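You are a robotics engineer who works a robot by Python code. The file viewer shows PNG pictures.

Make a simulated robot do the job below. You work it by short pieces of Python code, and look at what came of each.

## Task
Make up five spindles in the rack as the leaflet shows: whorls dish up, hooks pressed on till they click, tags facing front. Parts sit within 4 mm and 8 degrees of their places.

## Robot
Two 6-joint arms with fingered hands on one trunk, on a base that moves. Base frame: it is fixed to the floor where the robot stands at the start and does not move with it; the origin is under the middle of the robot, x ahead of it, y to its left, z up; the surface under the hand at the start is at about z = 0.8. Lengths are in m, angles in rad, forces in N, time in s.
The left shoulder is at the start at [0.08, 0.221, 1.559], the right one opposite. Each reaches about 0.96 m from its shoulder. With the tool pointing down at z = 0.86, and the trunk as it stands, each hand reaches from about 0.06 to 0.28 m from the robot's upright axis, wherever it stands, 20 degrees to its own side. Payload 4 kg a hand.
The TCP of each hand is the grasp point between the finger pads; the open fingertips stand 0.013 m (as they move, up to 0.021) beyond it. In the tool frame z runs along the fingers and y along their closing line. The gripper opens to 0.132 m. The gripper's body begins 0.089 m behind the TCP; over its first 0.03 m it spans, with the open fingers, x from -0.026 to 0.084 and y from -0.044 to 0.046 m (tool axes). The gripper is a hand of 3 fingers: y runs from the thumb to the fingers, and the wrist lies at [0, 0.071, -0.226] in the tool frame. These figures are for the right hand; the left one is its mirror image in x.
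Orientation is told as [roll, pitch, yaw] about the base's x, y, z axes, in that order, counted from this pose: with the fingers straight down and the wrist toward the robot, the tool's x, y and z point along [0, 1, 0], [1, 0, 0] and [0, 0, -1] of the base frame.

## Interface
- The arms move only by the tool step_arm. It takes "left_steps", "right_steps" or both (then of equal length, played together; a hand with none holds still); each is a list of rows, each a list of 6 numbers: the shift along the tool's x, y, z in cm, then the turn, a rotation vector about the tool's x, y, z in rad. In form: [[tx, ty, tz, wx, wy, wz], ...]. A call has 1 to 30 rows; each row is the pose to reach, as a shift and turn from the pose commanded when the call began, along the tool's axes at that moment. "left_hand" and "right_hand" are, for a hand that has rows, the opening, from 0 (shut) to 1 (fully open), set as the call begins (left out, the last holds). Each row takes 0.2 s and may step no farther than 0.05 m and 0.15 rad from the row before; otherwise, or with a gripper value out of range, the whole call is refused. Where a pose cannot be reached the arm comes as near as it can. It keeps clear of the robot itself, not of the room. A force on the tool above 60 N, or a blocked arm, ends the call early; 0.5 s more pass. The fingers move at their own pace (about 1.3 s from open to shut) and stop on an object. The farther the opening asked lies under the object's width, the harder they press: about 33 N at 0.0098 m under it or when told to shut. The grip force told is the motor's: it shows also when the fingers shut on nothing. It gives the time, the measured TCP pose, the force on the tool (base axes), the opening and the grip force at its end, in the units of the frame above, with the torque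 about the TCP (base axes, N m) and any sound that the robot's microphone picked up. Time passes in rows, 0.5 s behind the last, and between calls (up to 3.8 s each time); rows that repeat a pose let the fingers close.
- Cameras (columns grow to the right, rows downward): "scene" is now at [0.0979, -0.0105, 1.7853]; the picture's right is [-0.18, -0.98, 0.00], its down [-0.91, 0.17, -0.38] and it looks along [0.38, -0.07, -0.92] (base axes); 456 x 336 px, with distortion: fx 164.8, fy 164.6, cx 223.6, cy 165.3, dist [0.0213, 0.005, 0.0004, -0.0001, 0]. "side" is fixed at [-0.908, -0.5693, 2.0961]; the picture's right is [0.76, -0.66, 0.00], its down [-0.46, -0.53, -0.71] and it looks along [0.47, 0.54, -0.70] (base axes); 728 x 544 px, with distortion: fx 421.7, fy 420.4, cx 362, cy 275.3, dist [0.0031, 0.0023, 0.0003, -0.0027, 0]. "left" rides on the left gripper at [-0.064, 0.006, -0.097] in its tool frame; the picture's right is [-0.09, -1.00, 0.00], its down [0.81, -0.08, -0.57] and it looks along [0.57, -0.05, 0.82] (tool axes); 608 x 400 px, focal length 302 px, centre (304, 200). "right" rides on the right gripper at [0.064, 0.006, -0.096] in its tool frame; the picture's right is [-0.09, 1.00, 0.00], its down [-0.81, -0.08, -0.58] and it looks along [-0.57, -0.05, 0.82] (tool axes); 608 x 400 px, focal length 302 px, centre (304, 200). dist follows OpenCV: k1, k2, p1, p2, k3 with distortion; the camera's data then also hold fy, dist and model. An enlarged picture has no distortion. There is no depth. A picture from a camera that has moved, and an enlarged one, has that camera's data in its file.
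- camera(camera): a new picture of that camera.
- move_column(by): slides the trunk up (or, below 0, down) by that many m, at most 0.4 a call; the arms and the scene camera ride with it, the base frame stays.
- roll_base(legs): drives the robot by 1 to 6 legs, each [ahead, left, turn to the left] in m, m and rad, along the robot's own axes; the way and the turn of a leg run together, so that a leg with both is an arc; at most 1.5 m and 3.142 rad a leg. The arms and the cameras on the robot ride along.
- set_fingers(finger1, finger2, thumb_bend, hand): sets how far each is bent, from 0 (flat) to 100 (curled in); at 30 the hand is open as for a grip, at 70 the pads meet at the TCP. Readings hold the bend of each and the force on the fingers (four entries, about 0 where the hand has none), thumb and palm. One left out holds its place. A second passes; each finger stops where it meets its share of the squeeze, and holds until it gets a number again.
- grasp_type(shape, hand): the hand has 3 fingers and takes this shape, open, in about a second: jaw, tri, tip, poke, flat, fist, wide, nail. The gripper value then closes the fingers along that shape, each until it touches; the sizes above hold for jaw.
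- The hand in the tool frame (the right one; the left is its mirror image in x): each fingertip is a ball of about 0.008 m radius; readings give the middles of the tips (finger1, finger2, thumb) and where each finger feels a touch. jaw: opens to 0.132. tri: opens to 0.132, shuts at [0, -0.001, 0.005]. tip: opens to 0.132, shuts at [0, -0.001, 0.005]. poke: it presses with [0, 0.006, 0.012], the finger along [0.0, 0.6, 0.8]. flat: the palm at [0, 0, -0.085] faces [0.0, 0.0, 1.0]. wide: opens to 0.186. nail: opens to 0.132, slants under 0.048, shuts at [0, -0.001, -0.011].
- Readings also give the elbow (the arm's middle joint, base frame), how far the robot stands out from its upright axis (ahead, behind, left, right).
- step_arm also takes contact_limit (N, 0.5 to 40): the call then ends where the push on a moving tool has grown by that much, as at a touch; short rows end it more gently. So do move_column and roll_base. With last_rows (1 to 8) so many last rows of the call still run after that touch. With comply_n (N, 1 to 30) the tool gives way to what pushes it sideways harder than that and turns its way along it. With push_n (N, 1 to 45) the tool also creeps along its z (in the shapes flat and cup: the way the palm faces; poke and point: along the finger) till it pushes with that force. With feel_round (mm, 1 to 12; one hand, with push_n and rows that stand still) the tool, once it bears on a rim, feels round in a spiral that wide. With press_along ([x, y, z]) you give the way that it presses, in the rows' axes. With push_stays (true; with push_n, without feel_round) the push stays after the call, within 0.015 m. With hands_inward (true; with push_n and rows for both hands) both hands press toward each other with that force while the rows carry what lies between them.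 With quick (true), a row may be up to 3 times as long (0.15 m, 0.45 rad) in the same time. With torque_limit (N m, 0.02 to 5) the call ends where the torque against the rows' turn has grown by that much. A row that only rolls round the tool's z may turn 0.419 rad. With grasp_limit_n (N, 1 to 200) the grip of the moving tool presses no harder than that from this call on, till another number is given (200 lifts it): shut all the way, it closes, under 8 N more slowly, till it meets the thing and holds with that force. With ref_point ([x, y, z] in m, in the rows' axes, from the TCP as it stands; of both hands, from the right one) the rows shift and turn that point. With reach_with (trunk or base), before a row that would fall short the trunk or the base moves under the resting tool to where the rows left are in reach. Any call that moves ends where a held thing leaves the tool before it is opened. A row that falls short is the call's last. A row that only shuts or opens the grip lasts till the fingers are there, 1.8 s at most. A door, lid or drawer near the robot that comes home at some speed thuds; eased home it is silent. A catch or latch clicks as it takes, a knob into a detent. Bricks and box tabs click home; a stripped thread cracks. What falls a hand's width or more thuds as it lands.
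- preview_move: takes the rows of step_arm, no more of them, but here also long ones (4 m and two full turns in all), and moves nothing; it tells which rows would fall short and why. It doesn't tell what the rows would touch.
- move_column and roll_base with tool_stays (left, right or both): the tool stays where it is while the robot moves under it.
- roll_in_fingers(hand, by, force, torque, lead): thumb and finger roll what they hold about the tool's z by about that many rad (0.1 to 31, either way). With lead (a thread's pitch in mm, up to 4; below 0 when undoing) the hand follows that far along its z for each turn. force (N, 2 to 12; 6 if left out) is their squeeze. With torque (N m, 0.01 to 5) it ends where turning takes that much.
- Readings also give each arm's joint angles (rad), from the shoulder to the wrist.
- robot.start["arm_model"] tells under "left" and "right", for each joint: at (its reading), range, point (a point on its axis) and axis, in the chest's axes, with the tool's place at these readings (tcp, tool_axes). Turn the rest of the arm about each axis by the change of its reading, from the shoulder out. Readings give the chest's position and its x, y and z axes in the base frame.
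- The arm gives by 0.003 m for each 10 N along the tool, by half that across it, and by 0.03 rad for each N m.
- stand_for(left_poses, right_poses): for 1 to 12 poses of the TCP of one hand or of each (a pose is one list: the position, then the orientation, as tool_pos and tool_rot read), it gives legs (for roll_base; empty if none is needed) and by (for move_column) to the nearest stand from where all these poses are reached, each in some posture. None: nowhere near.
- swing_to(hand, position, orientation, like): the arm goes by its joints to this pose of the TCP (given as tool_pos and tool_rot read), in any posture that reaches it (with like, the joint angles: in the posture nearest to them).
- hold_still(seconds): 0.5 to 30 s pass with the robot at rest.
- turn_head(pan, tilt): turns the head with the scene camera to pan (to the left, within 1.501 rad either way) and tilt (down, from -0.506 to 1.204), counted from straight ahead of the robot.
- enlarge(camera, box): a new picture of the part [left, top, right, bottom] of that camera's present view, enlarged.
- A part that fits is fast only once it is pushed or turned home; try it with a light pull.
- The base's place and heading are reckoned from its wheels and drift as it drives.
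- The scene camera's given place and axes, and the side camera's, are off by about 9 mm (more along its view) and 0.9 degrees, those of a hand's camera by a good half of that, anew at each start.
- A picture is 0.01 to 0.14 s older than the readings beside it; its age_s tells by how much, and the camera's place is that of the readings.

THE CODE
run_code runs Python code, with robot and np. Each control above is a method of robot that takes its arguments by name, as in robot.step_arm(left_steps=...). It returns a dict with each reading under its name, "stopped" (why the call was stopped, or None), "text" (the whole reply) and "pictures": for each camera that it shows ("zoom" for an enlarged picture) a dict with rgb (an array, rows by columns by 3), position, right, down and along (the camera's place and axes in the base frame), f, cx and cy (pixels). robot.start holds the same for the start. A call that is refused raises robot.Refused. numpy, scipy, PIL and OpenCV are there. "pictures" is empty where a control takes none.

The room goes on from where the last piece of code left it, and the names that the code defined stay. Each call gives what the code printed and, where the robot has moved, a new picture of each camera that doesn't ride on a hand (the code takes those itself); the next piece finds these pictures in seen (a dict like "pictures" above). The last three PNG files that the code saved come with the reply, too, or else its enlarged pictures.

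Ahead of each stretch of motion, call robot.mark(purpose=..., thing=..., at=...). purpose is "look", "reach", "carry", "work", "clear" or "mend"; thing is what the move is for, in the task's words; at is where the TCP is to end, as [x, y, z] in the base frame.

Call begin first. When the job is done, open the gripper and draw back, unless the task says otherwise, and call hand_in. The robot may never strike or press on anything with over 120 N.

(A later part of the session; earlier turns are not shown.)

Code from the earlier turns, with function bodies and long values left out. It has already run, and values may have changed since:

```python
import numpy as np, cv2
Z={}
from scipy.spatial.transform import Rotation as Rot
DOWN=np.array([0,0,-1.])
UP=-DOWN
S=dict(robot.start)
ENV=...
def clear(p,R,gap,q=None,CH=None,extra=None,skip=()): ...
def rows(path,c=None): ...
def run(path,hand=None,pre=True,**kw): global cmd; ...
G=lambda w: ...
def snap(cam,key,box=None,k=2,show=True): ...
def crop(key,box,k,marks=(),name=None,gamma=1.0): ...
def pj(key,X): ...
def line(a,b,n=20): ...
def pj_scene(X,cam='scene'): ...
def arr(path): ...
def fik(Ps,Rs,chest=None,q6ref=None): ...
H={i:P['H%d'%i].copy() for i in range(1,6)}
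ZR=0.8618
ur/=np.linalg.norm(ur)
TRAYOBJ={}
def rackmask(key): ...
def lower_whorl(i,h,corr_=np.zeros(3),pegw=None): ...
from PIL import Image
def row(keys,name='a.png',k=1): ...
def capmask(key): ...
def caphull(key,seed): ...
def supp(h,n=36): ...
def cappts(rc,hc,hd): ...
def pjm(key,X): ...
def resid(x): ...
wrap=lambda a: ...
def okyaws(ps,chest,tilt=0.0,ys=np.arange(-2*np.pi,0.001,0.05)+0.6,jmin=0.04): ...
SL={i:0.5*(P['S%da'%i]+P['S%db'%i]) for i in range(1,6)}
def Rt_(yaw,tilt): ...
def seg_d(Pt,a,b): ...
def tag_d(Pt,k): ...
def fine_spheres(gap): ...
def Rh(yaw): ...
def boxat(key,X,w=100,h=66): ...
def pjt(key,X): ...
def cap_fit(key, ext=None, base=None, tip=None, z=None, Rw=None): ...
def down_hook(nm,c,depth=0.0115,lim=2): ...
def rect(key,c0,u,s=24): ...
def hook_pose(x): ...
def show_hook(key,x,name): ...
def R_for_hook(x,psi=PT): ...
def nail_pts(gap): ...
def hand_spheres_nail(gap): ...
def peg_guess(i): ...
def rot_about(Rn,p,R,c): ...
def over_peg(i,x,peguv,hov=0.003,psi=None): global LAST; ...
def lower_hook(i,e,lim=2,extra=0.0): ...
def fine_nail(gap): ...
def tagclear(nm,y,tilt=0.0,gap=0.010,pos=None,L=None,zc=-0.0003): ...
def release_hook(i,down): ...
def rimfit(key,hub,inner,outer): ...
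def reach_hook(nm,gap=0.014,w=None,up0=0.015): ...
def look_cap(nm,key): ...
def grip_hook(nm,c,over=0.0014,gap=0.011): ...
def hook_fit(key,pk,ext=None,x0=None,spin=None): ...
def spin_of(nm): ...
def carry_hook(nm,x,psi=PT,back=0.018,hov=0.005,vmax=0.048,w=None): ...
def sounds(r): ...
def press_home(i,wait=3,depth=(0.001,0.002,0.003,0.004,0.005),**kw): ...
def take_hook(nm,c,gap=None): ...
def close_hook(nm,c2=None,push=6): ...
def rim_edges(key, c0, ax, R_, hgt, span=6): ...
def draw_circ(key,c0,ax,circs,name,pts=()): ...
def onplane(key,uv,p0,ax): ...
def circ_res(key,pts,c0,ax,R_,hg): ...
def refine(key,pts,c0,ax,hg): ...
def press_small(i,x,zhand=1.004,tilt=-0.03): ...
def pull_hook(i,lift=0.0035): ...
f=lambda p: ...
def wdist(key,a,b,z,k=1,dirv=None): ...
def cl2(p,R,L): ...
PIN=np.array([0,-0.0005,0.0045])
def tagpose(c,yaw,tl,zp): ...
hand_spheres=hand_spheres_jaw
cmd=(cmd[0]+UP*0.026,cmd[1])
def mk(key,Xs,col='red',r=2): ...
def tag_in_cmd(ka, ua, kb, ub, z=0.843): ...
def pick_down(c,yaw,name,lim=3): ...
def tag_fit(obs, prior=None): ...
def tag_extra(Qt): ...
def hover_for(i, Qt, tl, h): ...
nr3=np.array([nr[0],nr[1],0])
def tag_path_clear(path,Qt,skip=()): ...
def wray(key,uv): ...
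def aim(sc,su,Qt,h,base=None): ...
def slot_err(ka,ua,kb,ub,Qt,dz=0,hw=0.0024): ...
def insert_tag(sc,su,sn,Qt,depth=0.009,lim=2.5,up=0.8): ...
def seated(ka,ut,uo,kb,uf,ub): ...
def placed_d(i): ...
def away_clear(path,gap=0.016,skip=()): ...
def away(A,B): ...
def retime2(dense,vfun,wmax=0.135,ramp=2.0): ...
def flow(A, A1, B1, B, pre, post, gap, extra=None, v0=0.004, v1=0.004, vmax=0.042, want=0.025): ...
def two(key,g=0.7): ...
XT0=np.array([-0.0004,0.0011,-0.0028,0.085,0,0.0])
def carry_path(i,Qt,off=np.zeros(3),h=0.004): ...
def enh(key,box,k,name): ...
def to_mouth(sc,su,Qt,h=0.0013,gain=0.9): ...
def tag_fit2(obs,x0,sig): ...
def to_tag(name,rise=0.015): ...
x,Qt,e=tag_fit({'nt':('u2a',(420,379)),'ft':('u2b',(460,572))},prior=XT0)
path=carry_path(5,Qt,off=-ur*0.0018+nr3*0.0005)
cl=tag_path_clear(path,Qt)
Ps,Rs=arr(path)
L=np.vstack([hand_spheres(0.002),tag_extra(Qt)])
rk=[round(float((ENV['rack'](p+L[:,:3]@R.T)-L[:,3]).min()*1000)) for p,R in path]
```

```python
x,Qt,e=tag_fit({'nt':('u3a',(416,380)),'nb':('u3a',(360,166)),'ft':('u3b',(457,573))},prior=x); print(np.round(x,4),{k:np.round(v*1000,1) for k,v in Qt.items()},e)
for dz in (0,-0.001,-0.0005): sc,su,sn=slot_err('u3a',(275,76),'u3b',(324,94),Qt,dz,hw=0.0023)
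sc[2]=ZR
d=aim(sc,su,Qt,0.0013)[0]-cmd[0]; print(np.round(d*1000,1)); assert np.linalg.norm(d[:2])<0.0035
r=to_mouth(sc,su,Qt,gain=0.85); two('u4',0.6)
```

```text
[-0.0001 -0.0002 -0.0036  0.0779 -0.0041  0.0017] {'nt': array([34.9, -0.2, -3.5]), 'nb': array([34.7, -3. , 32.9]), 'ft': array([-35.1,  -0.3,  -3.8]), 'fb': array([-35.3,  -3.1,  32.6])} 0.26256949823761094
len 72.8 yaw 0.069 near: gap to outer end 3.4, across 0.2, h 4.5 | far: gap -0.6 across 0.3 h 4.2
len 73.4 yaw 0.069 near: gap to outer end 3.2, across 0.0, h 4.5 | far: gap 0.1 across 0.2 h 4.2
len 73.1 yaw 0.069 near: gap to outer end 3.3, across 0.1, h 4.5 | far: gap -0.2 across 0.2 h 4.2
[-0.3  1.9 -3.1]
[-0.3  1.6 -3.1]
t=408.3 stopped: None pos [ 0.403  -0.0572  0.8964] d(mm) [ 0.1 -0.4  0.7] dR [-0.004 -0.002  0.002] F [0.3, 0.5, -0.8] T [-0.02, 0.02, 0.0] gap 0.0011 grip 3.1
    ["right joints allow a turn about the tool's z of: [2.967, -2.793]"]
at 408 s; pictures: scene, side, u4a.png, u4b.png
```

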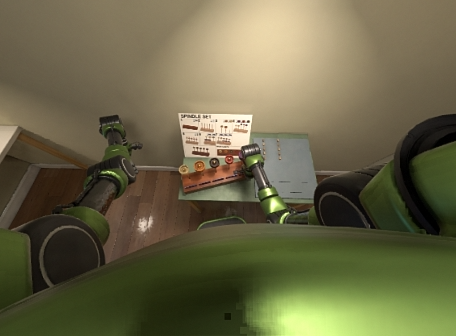

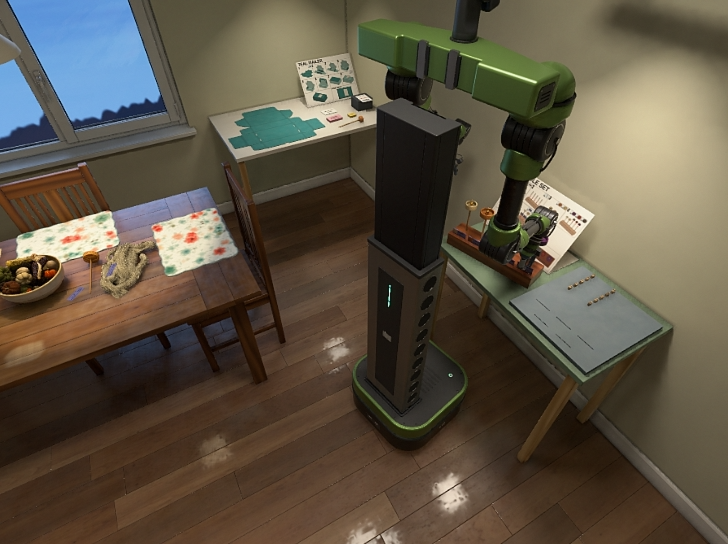

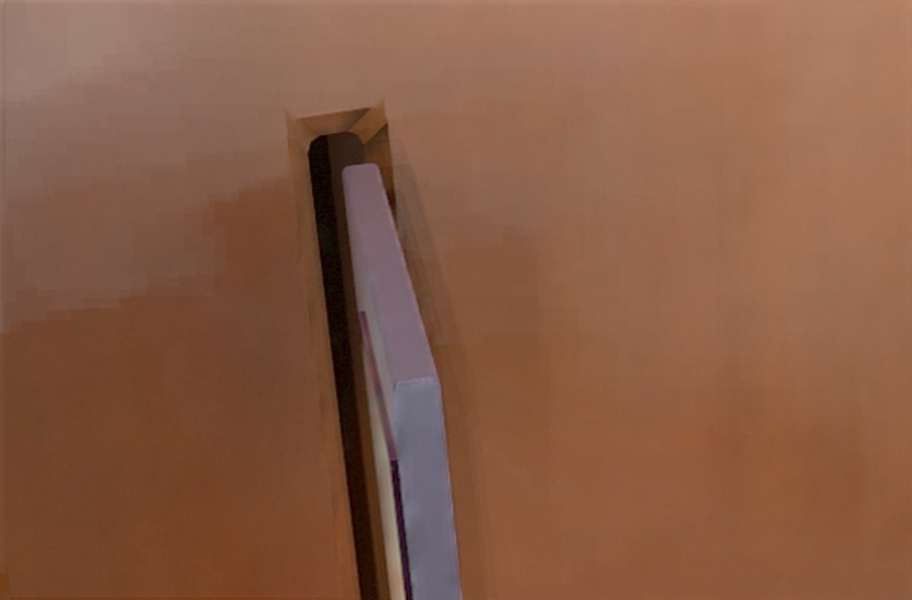

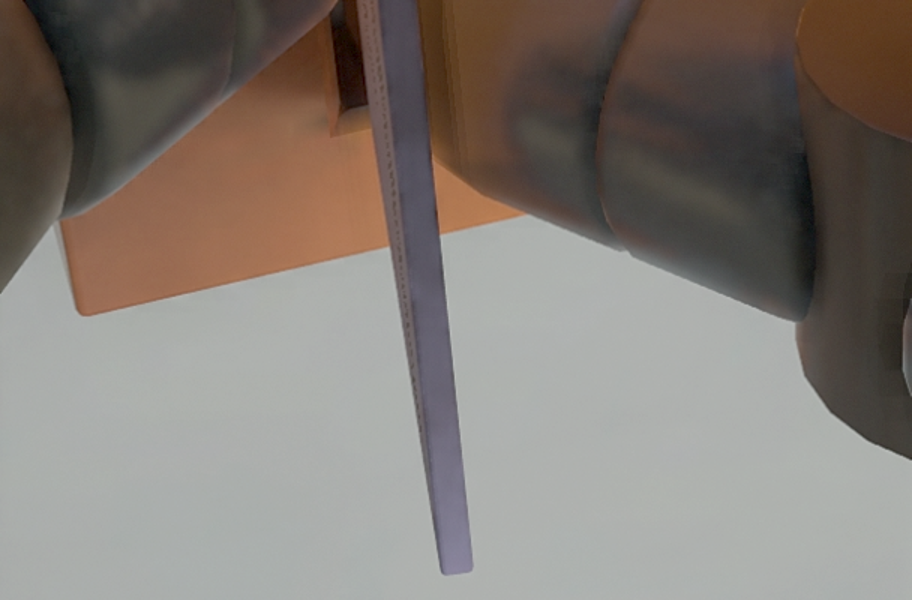

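```python
sc,su,sn=slot_err('u4a',(286,120),'u4b',(331,137),Qt,0,hw=0.0023)
d=aim(sc,su,Qt,0.0013)[0]-cmd[0]; print(np.round(d*1000,1)); assert np.linalg.norm(d[:2])<0.0011
B=aim(sc-sn*0.0001,su,Qt,0.0005)
r=run([B,(B[0]+DOWN*0.0022,B[1]),(B[0]+DOWN*0.0045+sn*0.0003,B[1])],contact_limit=2.5)
two('u5',0.6)
```

```text
len 72.6 yaw 0.065 near: gap to outer end 2.1, across 0.5, h 1.3 | far: gap 0.5 across 0.7 h 1.3
[-0.7  0.7 -0. ]
t=409.7 stopped: None pos [ 0.4036 -0.0568  0.8904] d(mm) [ 1.1 -0.8  0. ] dR [-0.004 -0.002  0.005] F [-0.2, 0.5, -0.8] T [0.03, 0.03, -0.01] gap 0.0013 grip 3.2
    ["right joints allow a turn about the tool's z of: [2.793, -2.967]"]
at 410 s; pictures: scene, side, u5a.png, u5b.png
```

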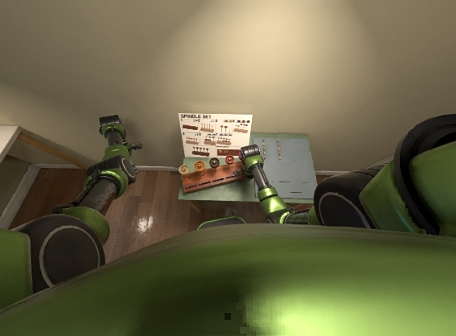

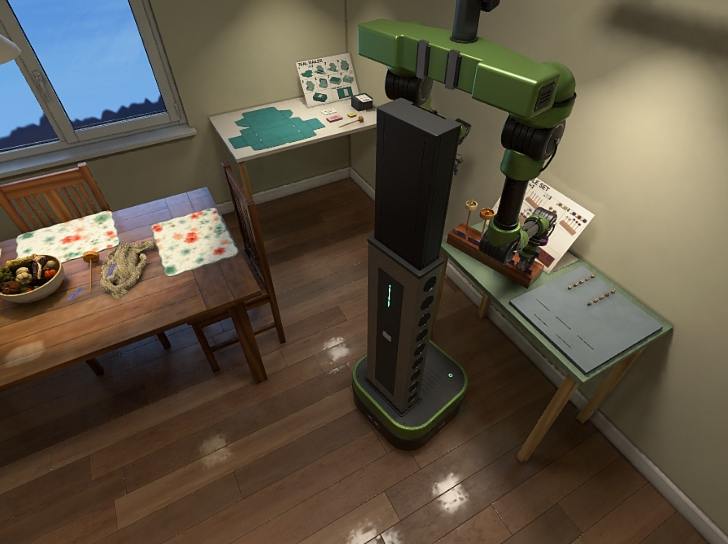

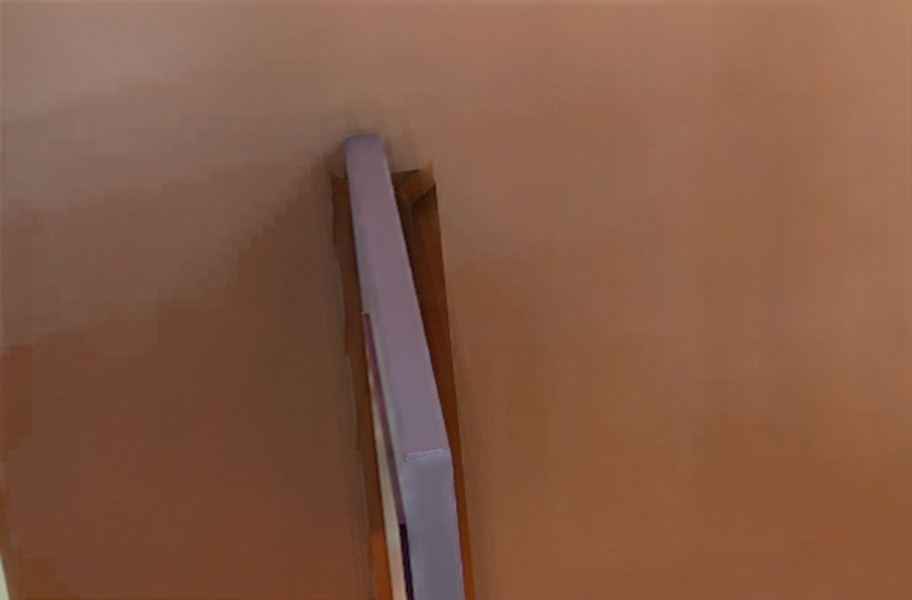

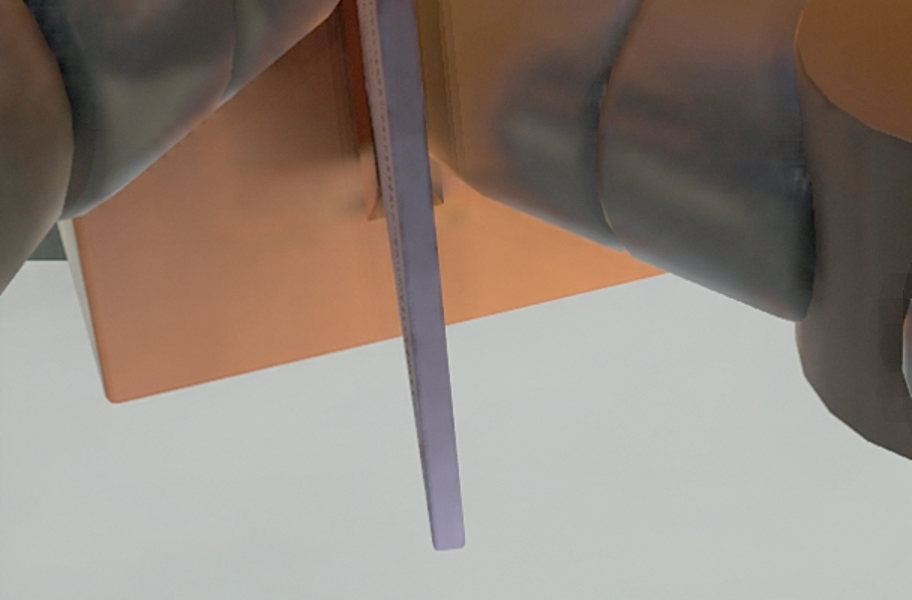

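```python
x5,Q5,e=tag_fit2({'nt':('u5a',(426,453)),'nb':('u5a',(363,134)),'ft':('u5b',(449,548))},np.array([-0.002,0.0,-0.004,0.08,0.1,0]),np.array([.01,.01,.01,.3,.3,.1])); print(np.round(x5,4),{k:np.round(v*1000,1) for k,v in Q5.items()},e)
for dz in (0.001,0,-0.001):
    sc,su,sn=slot_err('u5a',(331,179),'u5b',(367,221),Q5,dz,hw=0.0023)
    p,R=cmd
    for k,v in Q5.items(): X=p+R@v-sc; print('  ',k,np.round([X@su*1000,X@sn*1000,X[2]*1000],1),end='')
    print()
snap('side','u5s',box=[500,248,560,293],k=1.2)
```

```text
[-0.0014 -0.0003 -0.004   0.0713  0.087   0.0066] {'nt': array([33.5,  0. , -7. ]), 'nb': array([36.6, -2.6, 29.3]), 'ft': array([-36.3,  -0.7,  -0.9]), 'fb': array([-33.1,  -3.3,  35.3])} 0.06647087985596566
len 72.9 yaw 0.061 near: gap to outer end -1.3, across -0.5, h -0.4 | far: gap 4.5 across 0.8 h -6.7
   nt [34.4 -6.5 34.5]   nb [37.8 -0.5 -1.4]   ft [-35.3  -5.3  28.2]   fb [-31.9   0.8  -7.7]
len 73.5 yaw 0.061 near: gap to outer end -1.5, across -0.6, h -0.4 | far: gap 5.3 across 0.6 h -6.7
   nt [34.9 -6.7 35.5]   nb [38.3 -0.6 -0.4]   ft [-34.8  -5.4  29.2]   fb [-31.4   0.6  -6.7]
len 74.1 yaw 0.061 near: gap to outer end -1.7, across -0.8, h -0.4 | far: gap 6.1 across 0.5 h -6.7
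   nt [35.4 -6.9 36.5]   nb [38.7 -0.8  0.6]   ft [-34.3  -5.6  30.2]   fb [-31.    0.5  -5.7]
at 410 s; pictures: u5s.png
```

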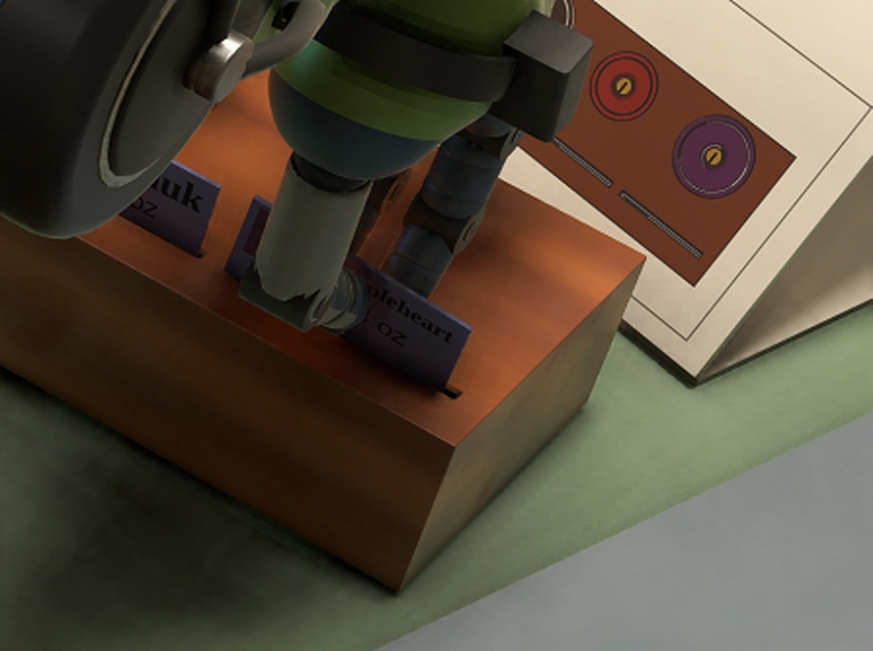

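```python
sc,su,sn=slot_err('u5a',(331,179),'u5b',(367,221),Q5,0.0003,hw=0.0023); sc[2]=ZR
A=cmd; e=A[0]-su*0.0028+UP*0.0006
robot.mark(purpose='mend',thing='purpleheart tag',at=list(map(float,e)))
r=run([(A[0]-su*0.0008+UP*0.0006,A[1]),(A[0]-su*0.0019+UP*0.0006,A[1]),(e,A[1])],contact_limit=2.5)
two('u6',0.6)
```

```text
len 73.4 yaw 0.061 near: gap to outer end -1.4, across -0.6, h -0.4 | far: gap 5.1 across 0.7 h -6.7
t=410.8 stopped: None pos [ 0.4037 -0.0583  0.891 ] d(mm) [1.1 0.5 0. ] dR [-0.003 -0.    -0.004] F [-0.1, -0.6, -0.3] T [0.02, 0.0, -0.04] gap 0.0 grip 3.3
    ["right joints allow a turn about the tool's z of: [2.793, -2.793]"]
at 411 s; pictures: scene, side, u6a.png, u6b.png
```

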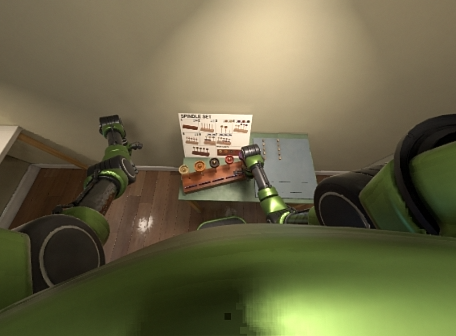

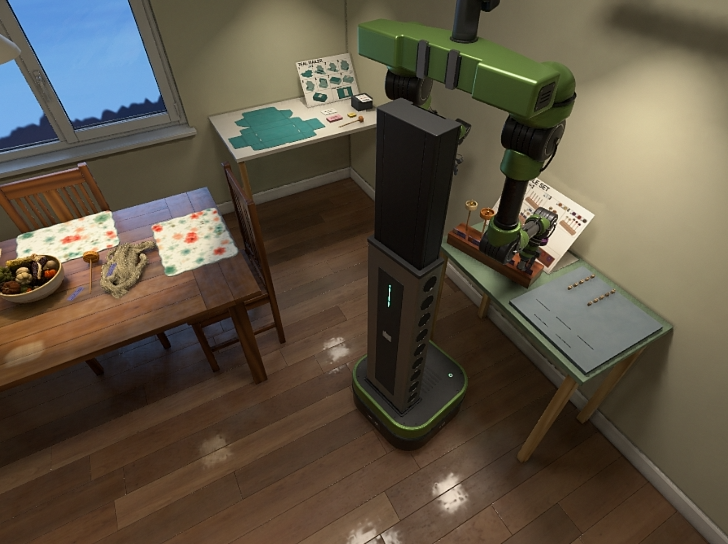

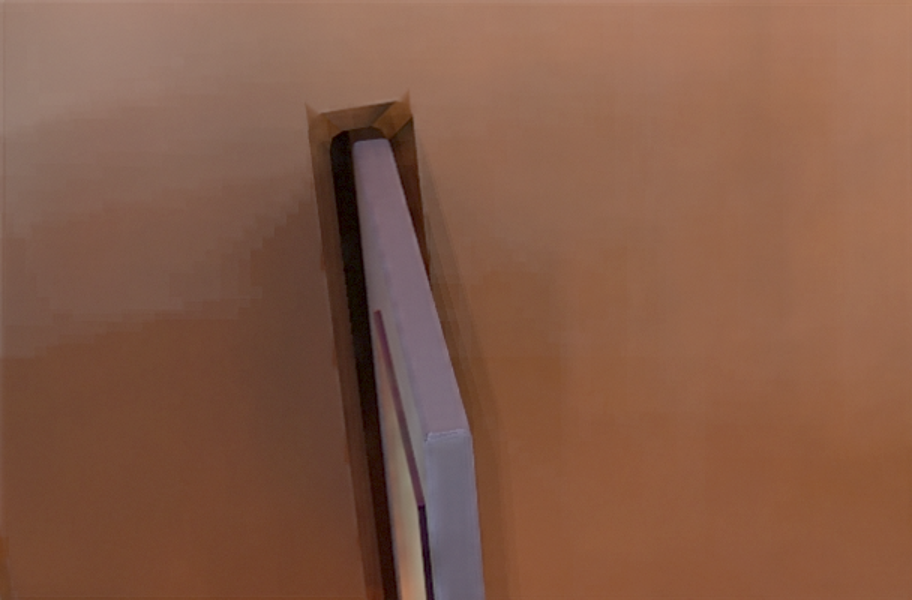

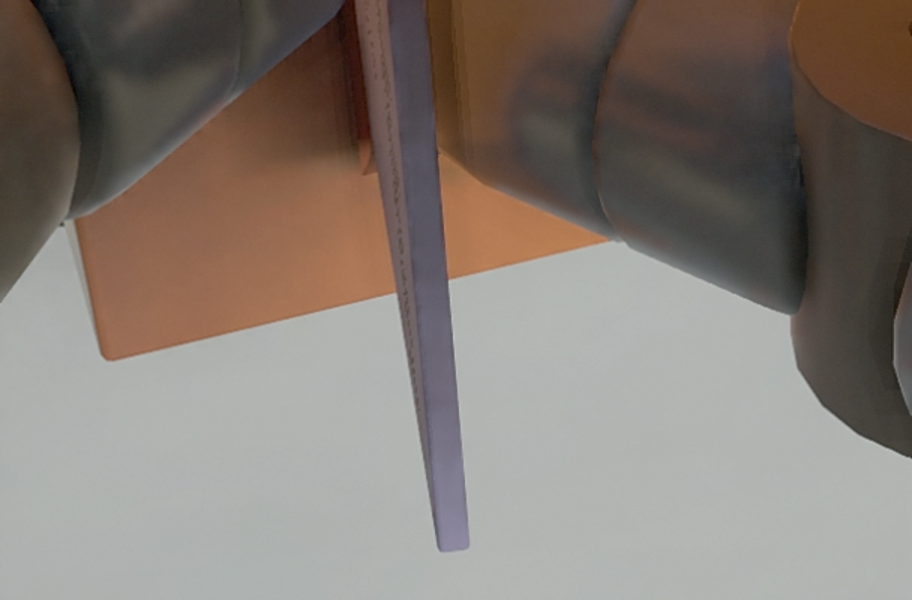

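```python
x5,Q5,e=tag_fit2({'nt':('u6a',(447,432)),'nb':('u6a',(371,140)),'ft':('u6b',(453,549))},x5,np.array([.01,.01,.01,.3,.3,.1])); print(np.round(x5,4),{k:np.round(v*1000,1) for k,v in Q5.items()},e)
for dz in (0.0005,0):
    sc,su,sn=slot_err('u6a',(308,114),'u6b',(362,176),Q5,dz,hw=0.0023)
    p,R=cmd
    for k,v in Q5.items(): X=p+R@v-sc; print('  ',k,np.round([X@su*1000,X@sn*1000,X[2]*1000],1),end='')
    print()
```

```text
[-0.0012  0.0001 -0.0034  0.0839  0.0663  0.0143] {'nt': array([33.7,  0.7, -5.7]), 'nb': array([36.1, -2.3, 30.5]), 'ft': array([-36.1,  -0.5,  -1.2]), 'fb': array([-33.7,  -3.5,  35.1])} 0.07619709062281055
len 73.0 yaw 0.070 near: gap to outer end 1.6, across 0.5, h -0.9 | far: gap 1.5 across 0.3 h -5.9
   nt [32.3 -5.1 34.5]   nb [34.8  0.5 -1.4]   ft [-37.5  -5.3  29.5]   fb [-35.    0.3  -6.4]
len 73.3 yaw 0.070 near: gap to outer end 1.6, across 0.5, h -0.9 | far: gap 1.9 across 0.2 h -5.9
   nt [32.5 -5.2 35. ]   nb [35.1  0.5 -0.9]   ft [-37.3  -5.4  30. ]   fb [-34.8   0.2  -5.9]
at 411 s; pictures: none, as the robot has not moved
```

```python
sc,su,sn=slot_err('u6a',(308,114),'u6b',(362,176),Q5,0.0003,hw=0.0023); sc[2]=ZR
A=cmd; M=(A[0]+DOWN*0.002,A[1]); B=aim(sc-su*0.0003,su,Q5,-0.0098); B=(B[0]+sn*0.0034,B[1])
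print(np.round((B[0]-A[0])*1000,1),{k:round(v*1000,1) for k,v in cl2(*B,hand_spheres(0.014)).items() if v<0.03}, fik(B[0][None],B[1][None])[4])
path=[(A[0]+DOWN*0.001,A[1]),M]+line(M,B,6)[1:]
robot.mark(purpose='carry',thing='purpleheart tag',at=list(map(float,B[0])))
r=run(path,contact_limit=3)
print(S['right_fingertips'],S['right_finger forces'])
two('u7',0.6)
```

```text
len 73.1 yaw 0.070 near: gap to outer end 1.6, across 0.5, h -0.9 | far: gap 1.7 across 0.3 h -5.9
[ 2.8  2.2 -6.4] {'sh5': 13.3, 'wh5': 13.2, 'rack': 5.9} [0.1343]
t=412.8 stopped: None pos [ 0.4052 -0.057   0.8847] d(mm) [-0.3 -0.4  0.1] dR [ 0.001  0.006 -0.001] F [-0.9, 0.4, -0.5] T [-0.01, 0.02, -0.01] gap 0.0 grip 3.1
    ["right joints allow a turn about the tool's z of: [2.793, -2.967]"]
[[0.0122, 0.0081, 0.0052], [-0.0124, 0.0062, 0.006], [-0.0002, -0.0084, 0.0031]] [0.9, 1.2, 0.0, 0.1, 2.1, 0.1]
at 413 s; pictures: scene, side, u7a.png, u7b.png
```

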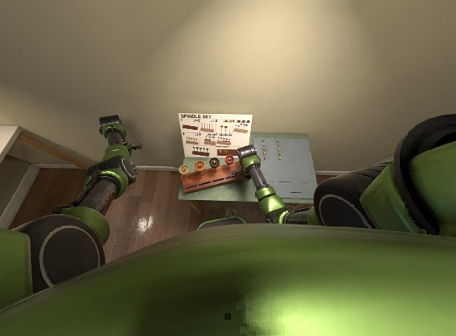

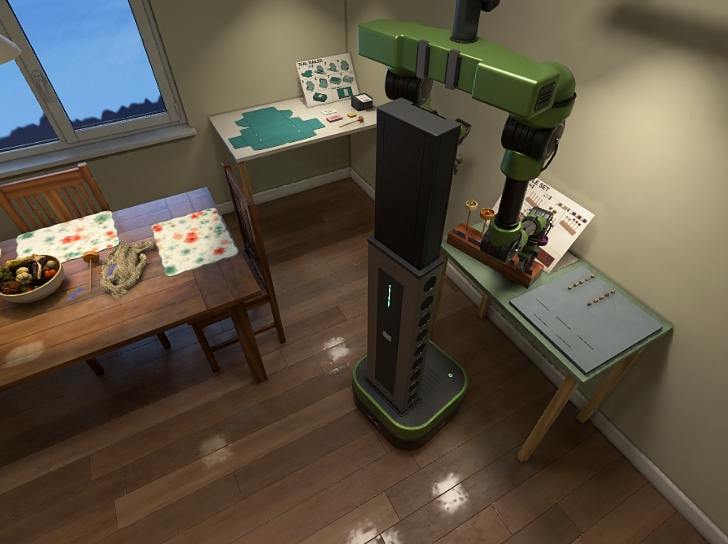

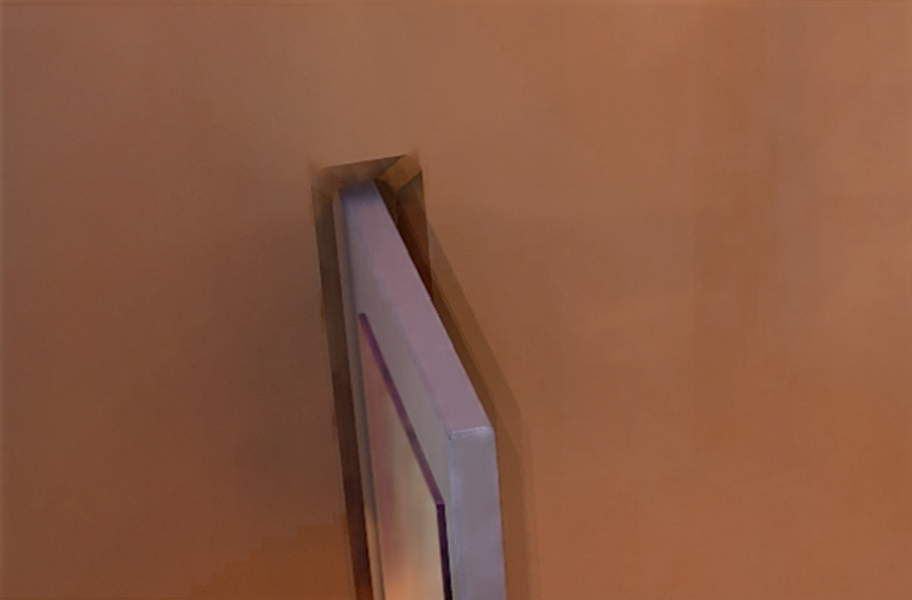

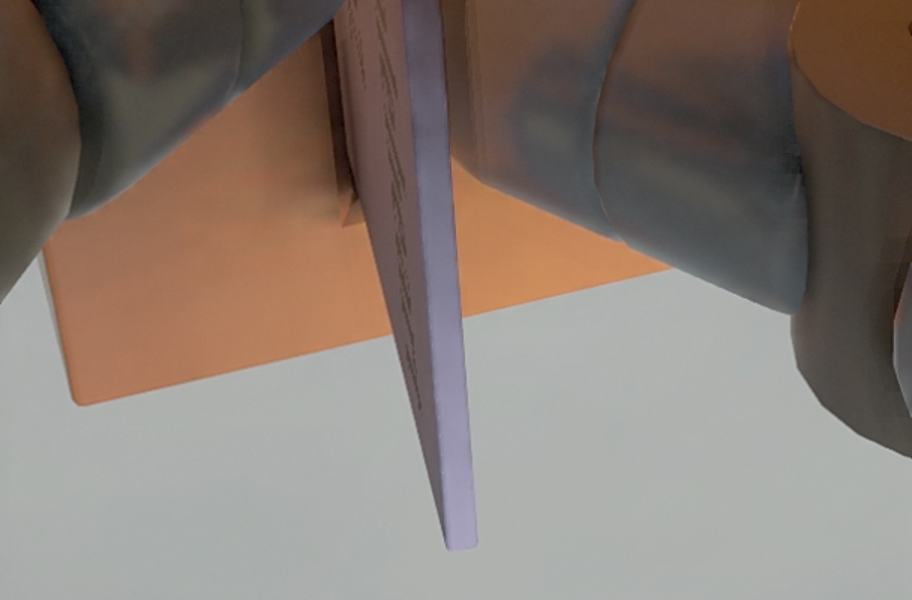

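```python
robot.mark(purpose='clear',thing='purpleheart tag',at=list(map(float,cmd[0]+UP*0.02)))
r=run([cmd],hand=G(0.014)); two('u8',0.6)
```

```text
t=414.0 stopped: None pos [ 0.4055 -0.0569  0.8849] d(mm) [ 0.  -0.3  0.3] dR [-0.001  0.001  0.001] F [-0.6, -0.5, -0.2] T [0.04, 0.06, 0.0] gap 0.0132 grip 0.1
    ["right joints allow a turn about the tool's z of: [2.793, -2.967]"]
at 414 s; pictures: scene, side, u8a.png, u8b.png
```

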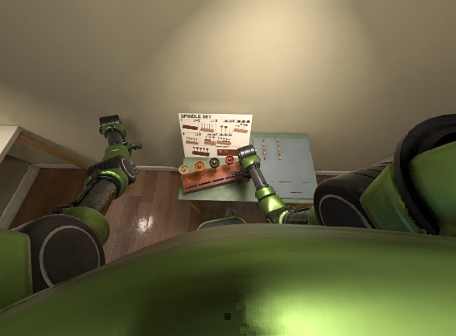

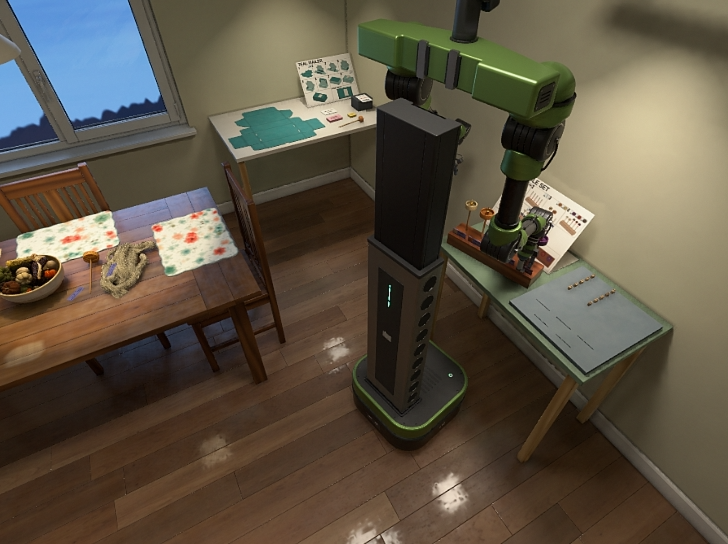

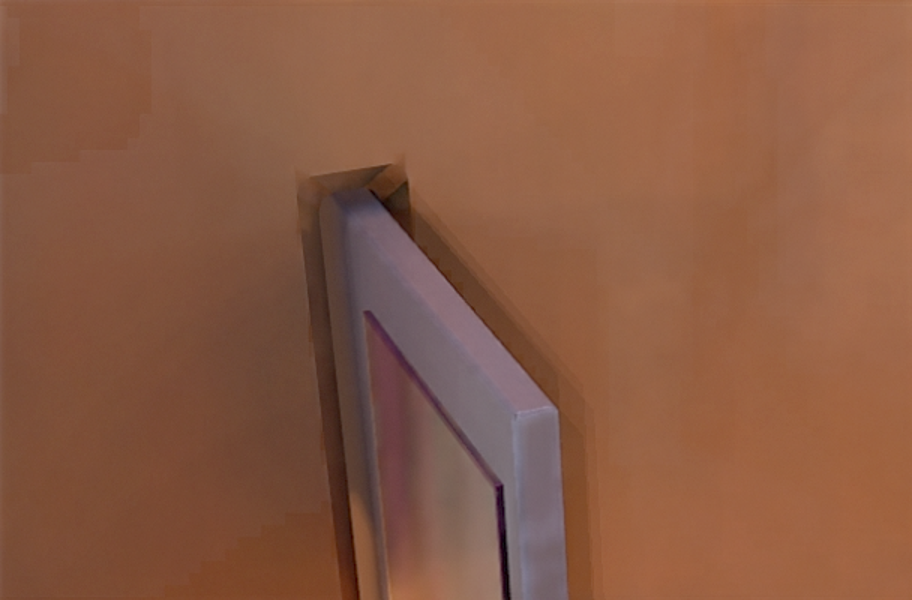

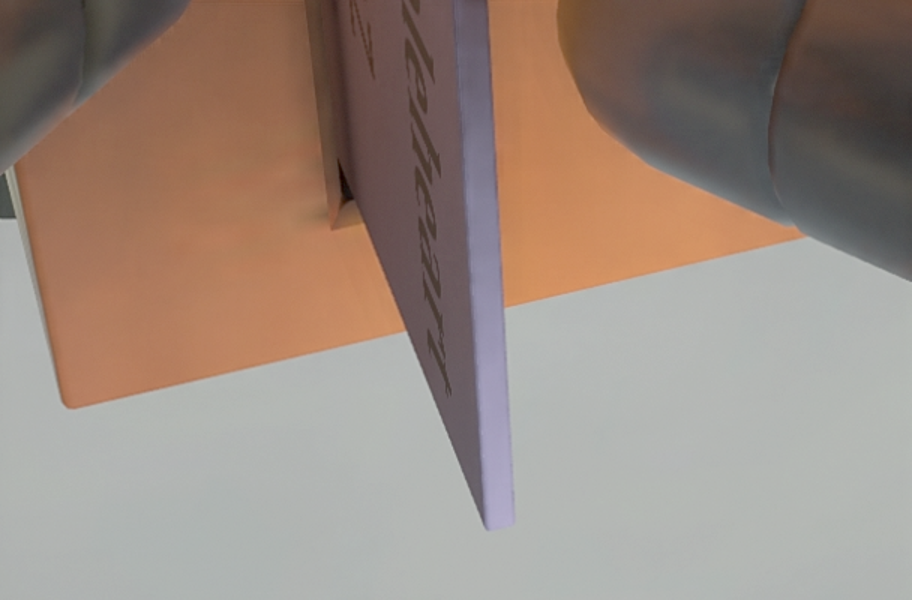

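```python
seated('u8a',(535,409),(297,180),'u8b',(500,528),(331,231))
TRAYOBJ['put5']=placed_d(5)
A=cmd; R1=A[1]@Rot.from_rotvec([-0.06,0,0]).as_matrix(); A1=(A[0]+A[1]@PIN+UP*0.015-nr3*0.0012-R1@PIN,R1); z=-R1[:,2]
B=(np.array([0.30,-0.40,0.95]),Rt_(-0.35,-0.3)); B1=(B[0]+np.array([0.002,0.01,-0.001]),B[1])
path=flow(A,A1,B1,B,[A1[0]+z*0.04,A1[0]+z*0.04-nr3*0.02],[],0.016,v1=0.012,want=0.035)
print(away_clear(path,0.014)); Ps,Rs=arr(path); print(np.round(fik(Ps,Rs)[4],2))
for k,(p,R) in enumerate(path):
    L=hand_spheres(0.132); Pt=p+L[:,:3]@R.T
    print(k,np.round(p,3),round(min(clear(p,R,0.132).values()),3),round(min(float((f(Pt)-L[:,3]).min()) for f in TRAYOBJ.values()),3))
```

```text
slot len 73.1 top above rack 25.7, top across 0.3 -0.1, along 0.1
rows 15 elbow 0.051 jm 0.08 dq 0.15
{'put4': 27.1, 'put5': 2.8, 'sh5': 13.3, 'wh5': 7.4, 'rack': 5.7}
[0.14 0.14 0.13 0.09 0.08 0.09 0.1  0.11 0.11 0.11 0.1  0.08 0.08 0.08 0.08]
0 [ 0.405 -0.057  0.889] -0.011 0.061
1 [ 0.404 -0.057  0.896] -0.01 0.062
2 [ 0.402 -0.056  0.906] -0.011 0.064
3 [ 0.394 -0.06   0.918] -0.02 0.064
4 [ 0.382 -0.077  0.922] -0.011 0.057
5 [ 0.373 -0.101  0.918] 0.008 0.048
6 [ 0.363 -0.136  0.914] 0.036 0.05
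7 [ 0.354 -0.177  0.911] 0.033 0.081
8 [ 0.345 -0.218  0.912] 0.035 0.115
9 [ 0.337 -0.258  0.918] 0.04 0.119
10 [ 0.329 -0.299  0.927] 0.048 0.125
11 [ 0.319 -0.337  0.937] 0.058 0.14
12 [ 0.311 -0.366  0.944] 0.065 0.158
13 [ 0.304 -0.386  0.948] 0.069 0.172
14 [ 0.3  -0.4   0.95] 0.071 0.181
at 414 s; pictures: none, as the robot has not moved
```

```python
robot.mark(purpose='clear',thing='rack with the finished spindles',at=list(map(float,B[0])))
r=run(path[:8]); r=run(path[8:],hand=1.0,grasp_limit_n=200)
u,v=pj_scene(SL[3]+UP*0.05); snap('scene','f1',box=[u-45,v-36,u+45,v+30],k=2.5)
snap('side','f2',box=[440,190,560,290],k=1.6)
```

```text
t=416.2 stopped: None pos [ 0.3533 -0.1787  0.9103] d(mm) [-0.6 -2.1 -0.7] dR [ 0.007 -0.004  0.003] F [-0.6, 0.0, 0.4] T [0.01, 0.01, 0.03] gap 0.0132 grip 0.1
    ["right joints allow a turn about the tool's z of: [2.443, -2.443]"]
t=418.0 stopped: None pos [ 0.2982 -0.3997  0.9503] d(mm) [-1.8  0.3  0.3] dR [ 0.005 -0.001  0.001] F [-0.6, 0.6, -0.6] T [-0.01, 0.01, -0.02] gap 0.1314 grip 0.0
    ["right joints allow a turn about the tool's z of: [0.175, -2.269]"]
at 418 s; pictures: scene, side, f1.png, f2.png
```

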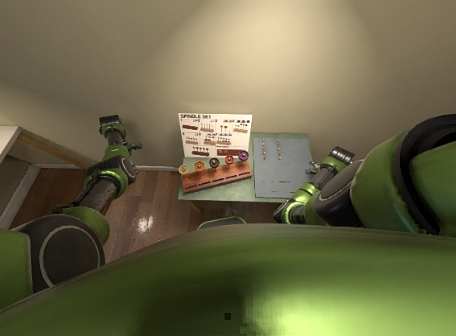

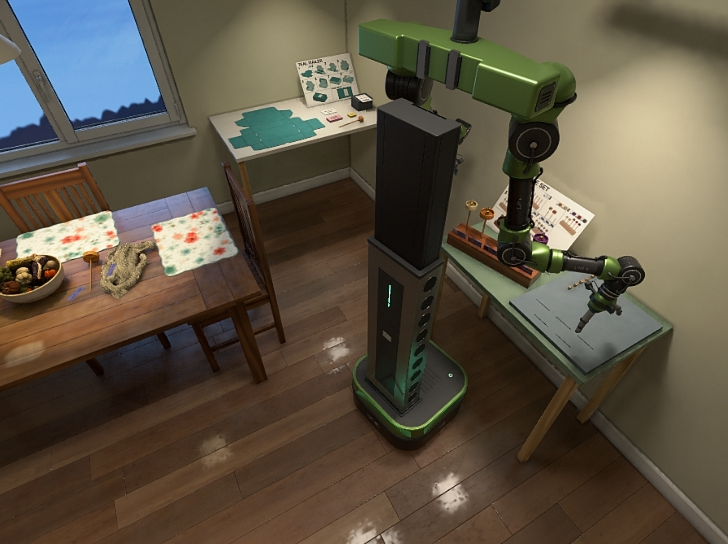

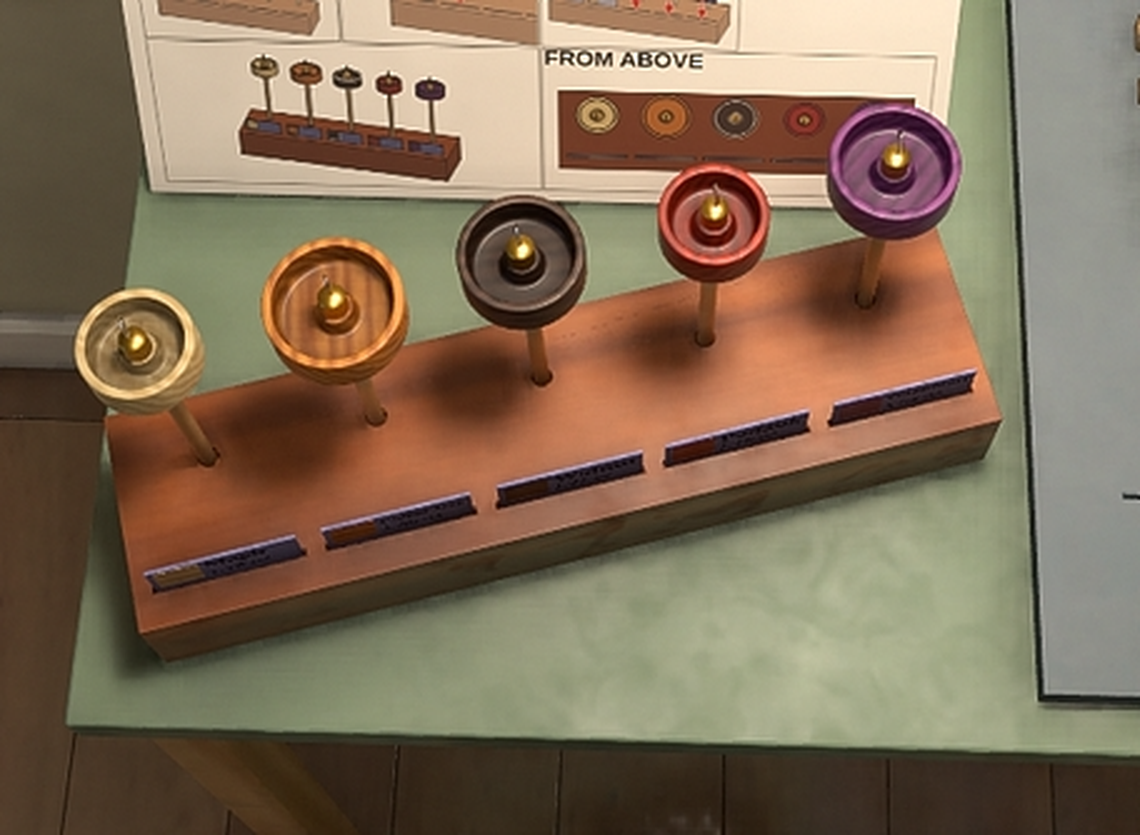

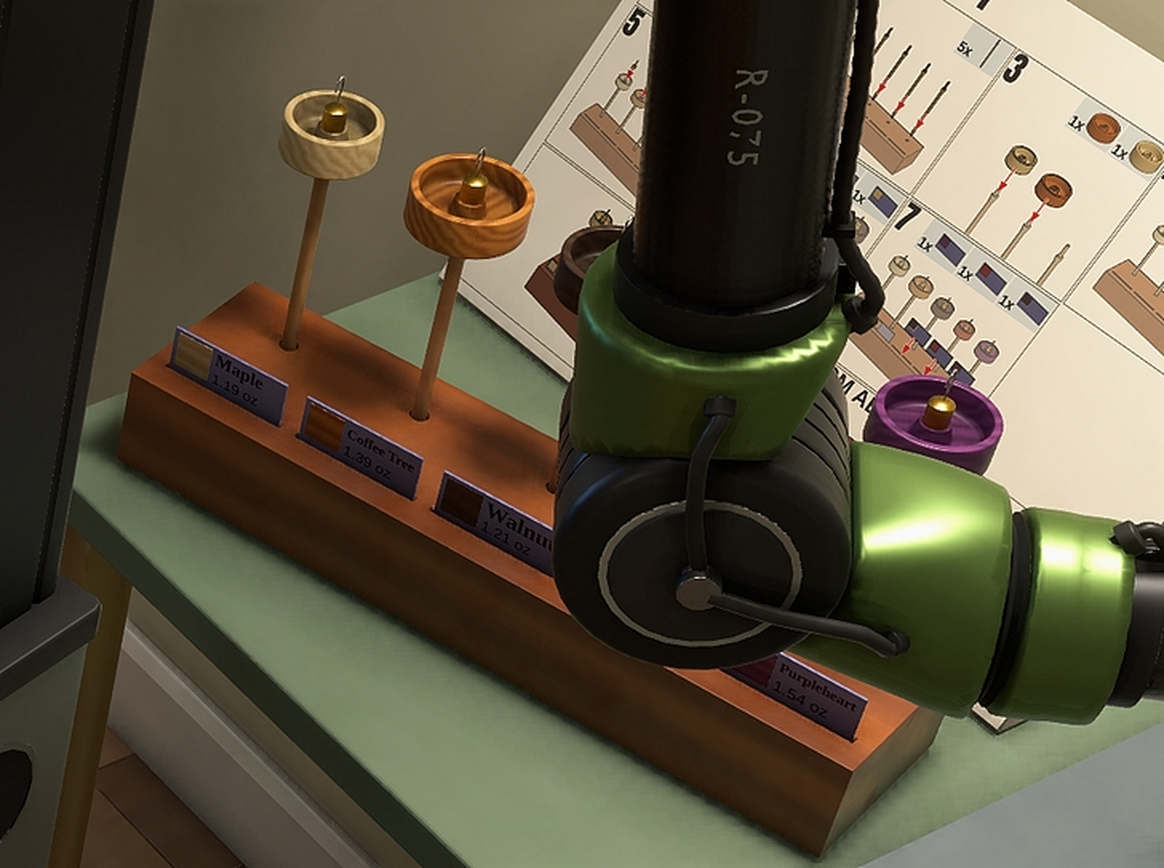

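```python
ims=[]
for i in range(1,6):
    X=np.array([H[i][0],H[i][1],1.01]); u,v=pj_scene(X)
    snap('scene','fs%d'%i,box=[u-11,v-8,u+11,v+8],k=1,show=False)
    m=[(*pj('fs%d'%i,[H[i][0],H[i][1],z]),2,c) for z,c in ((1.006,'cyan'),(1.031,'lime'))]
    ims.append(crop('fs%d'%i,(0,0,Z['fs%d'%i]['rgb'].shape[1],Z['fs%d'%i]['rgb'].shape[0]),1,marks=m))
W_,H_=ims[0].size; im=Image.new('RGB',(W_*3,H_*2))
for k,a in enumerate(ims): im.paste(a,((k%3)*W_,(k//3)*H_))
im.save('fs.png'); print(W_,H_)
snap('left','fl',k=2)
```

```text
456 334
at 418 s; pictures: fs.png, fl.png
```

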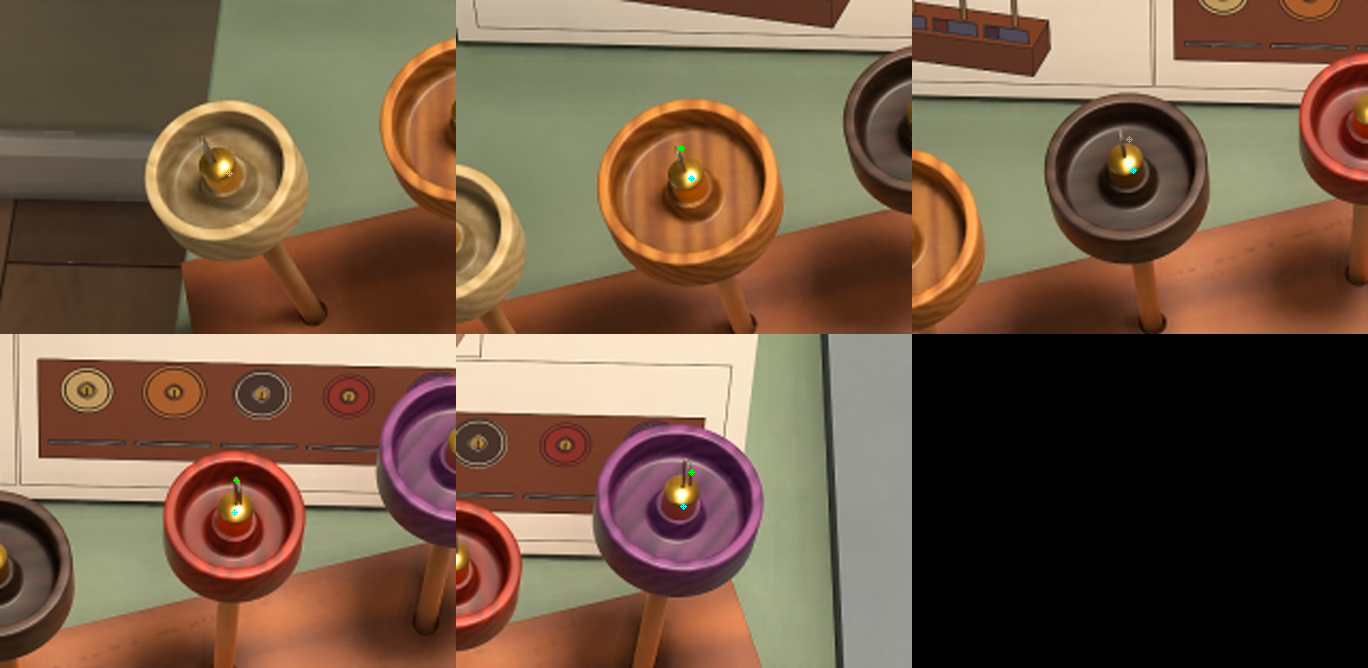

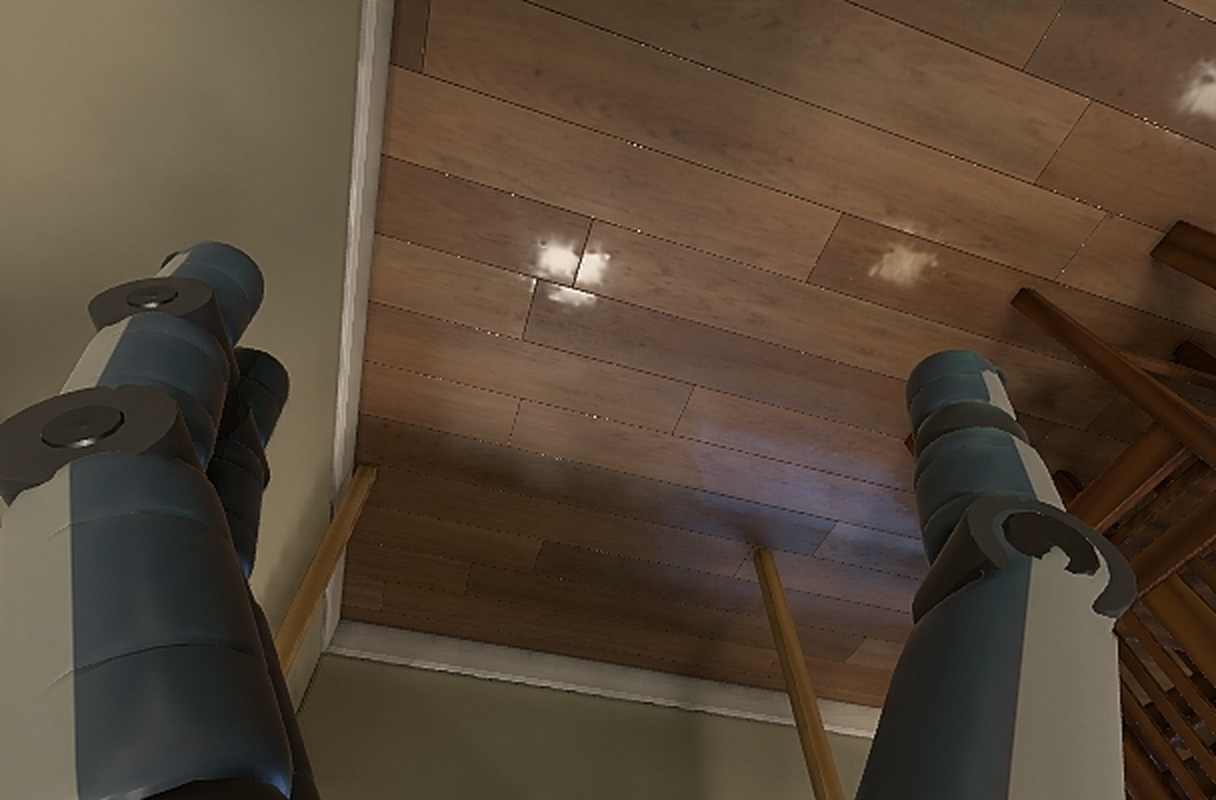

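Request:
hand_in()

```text
Handed in.
```

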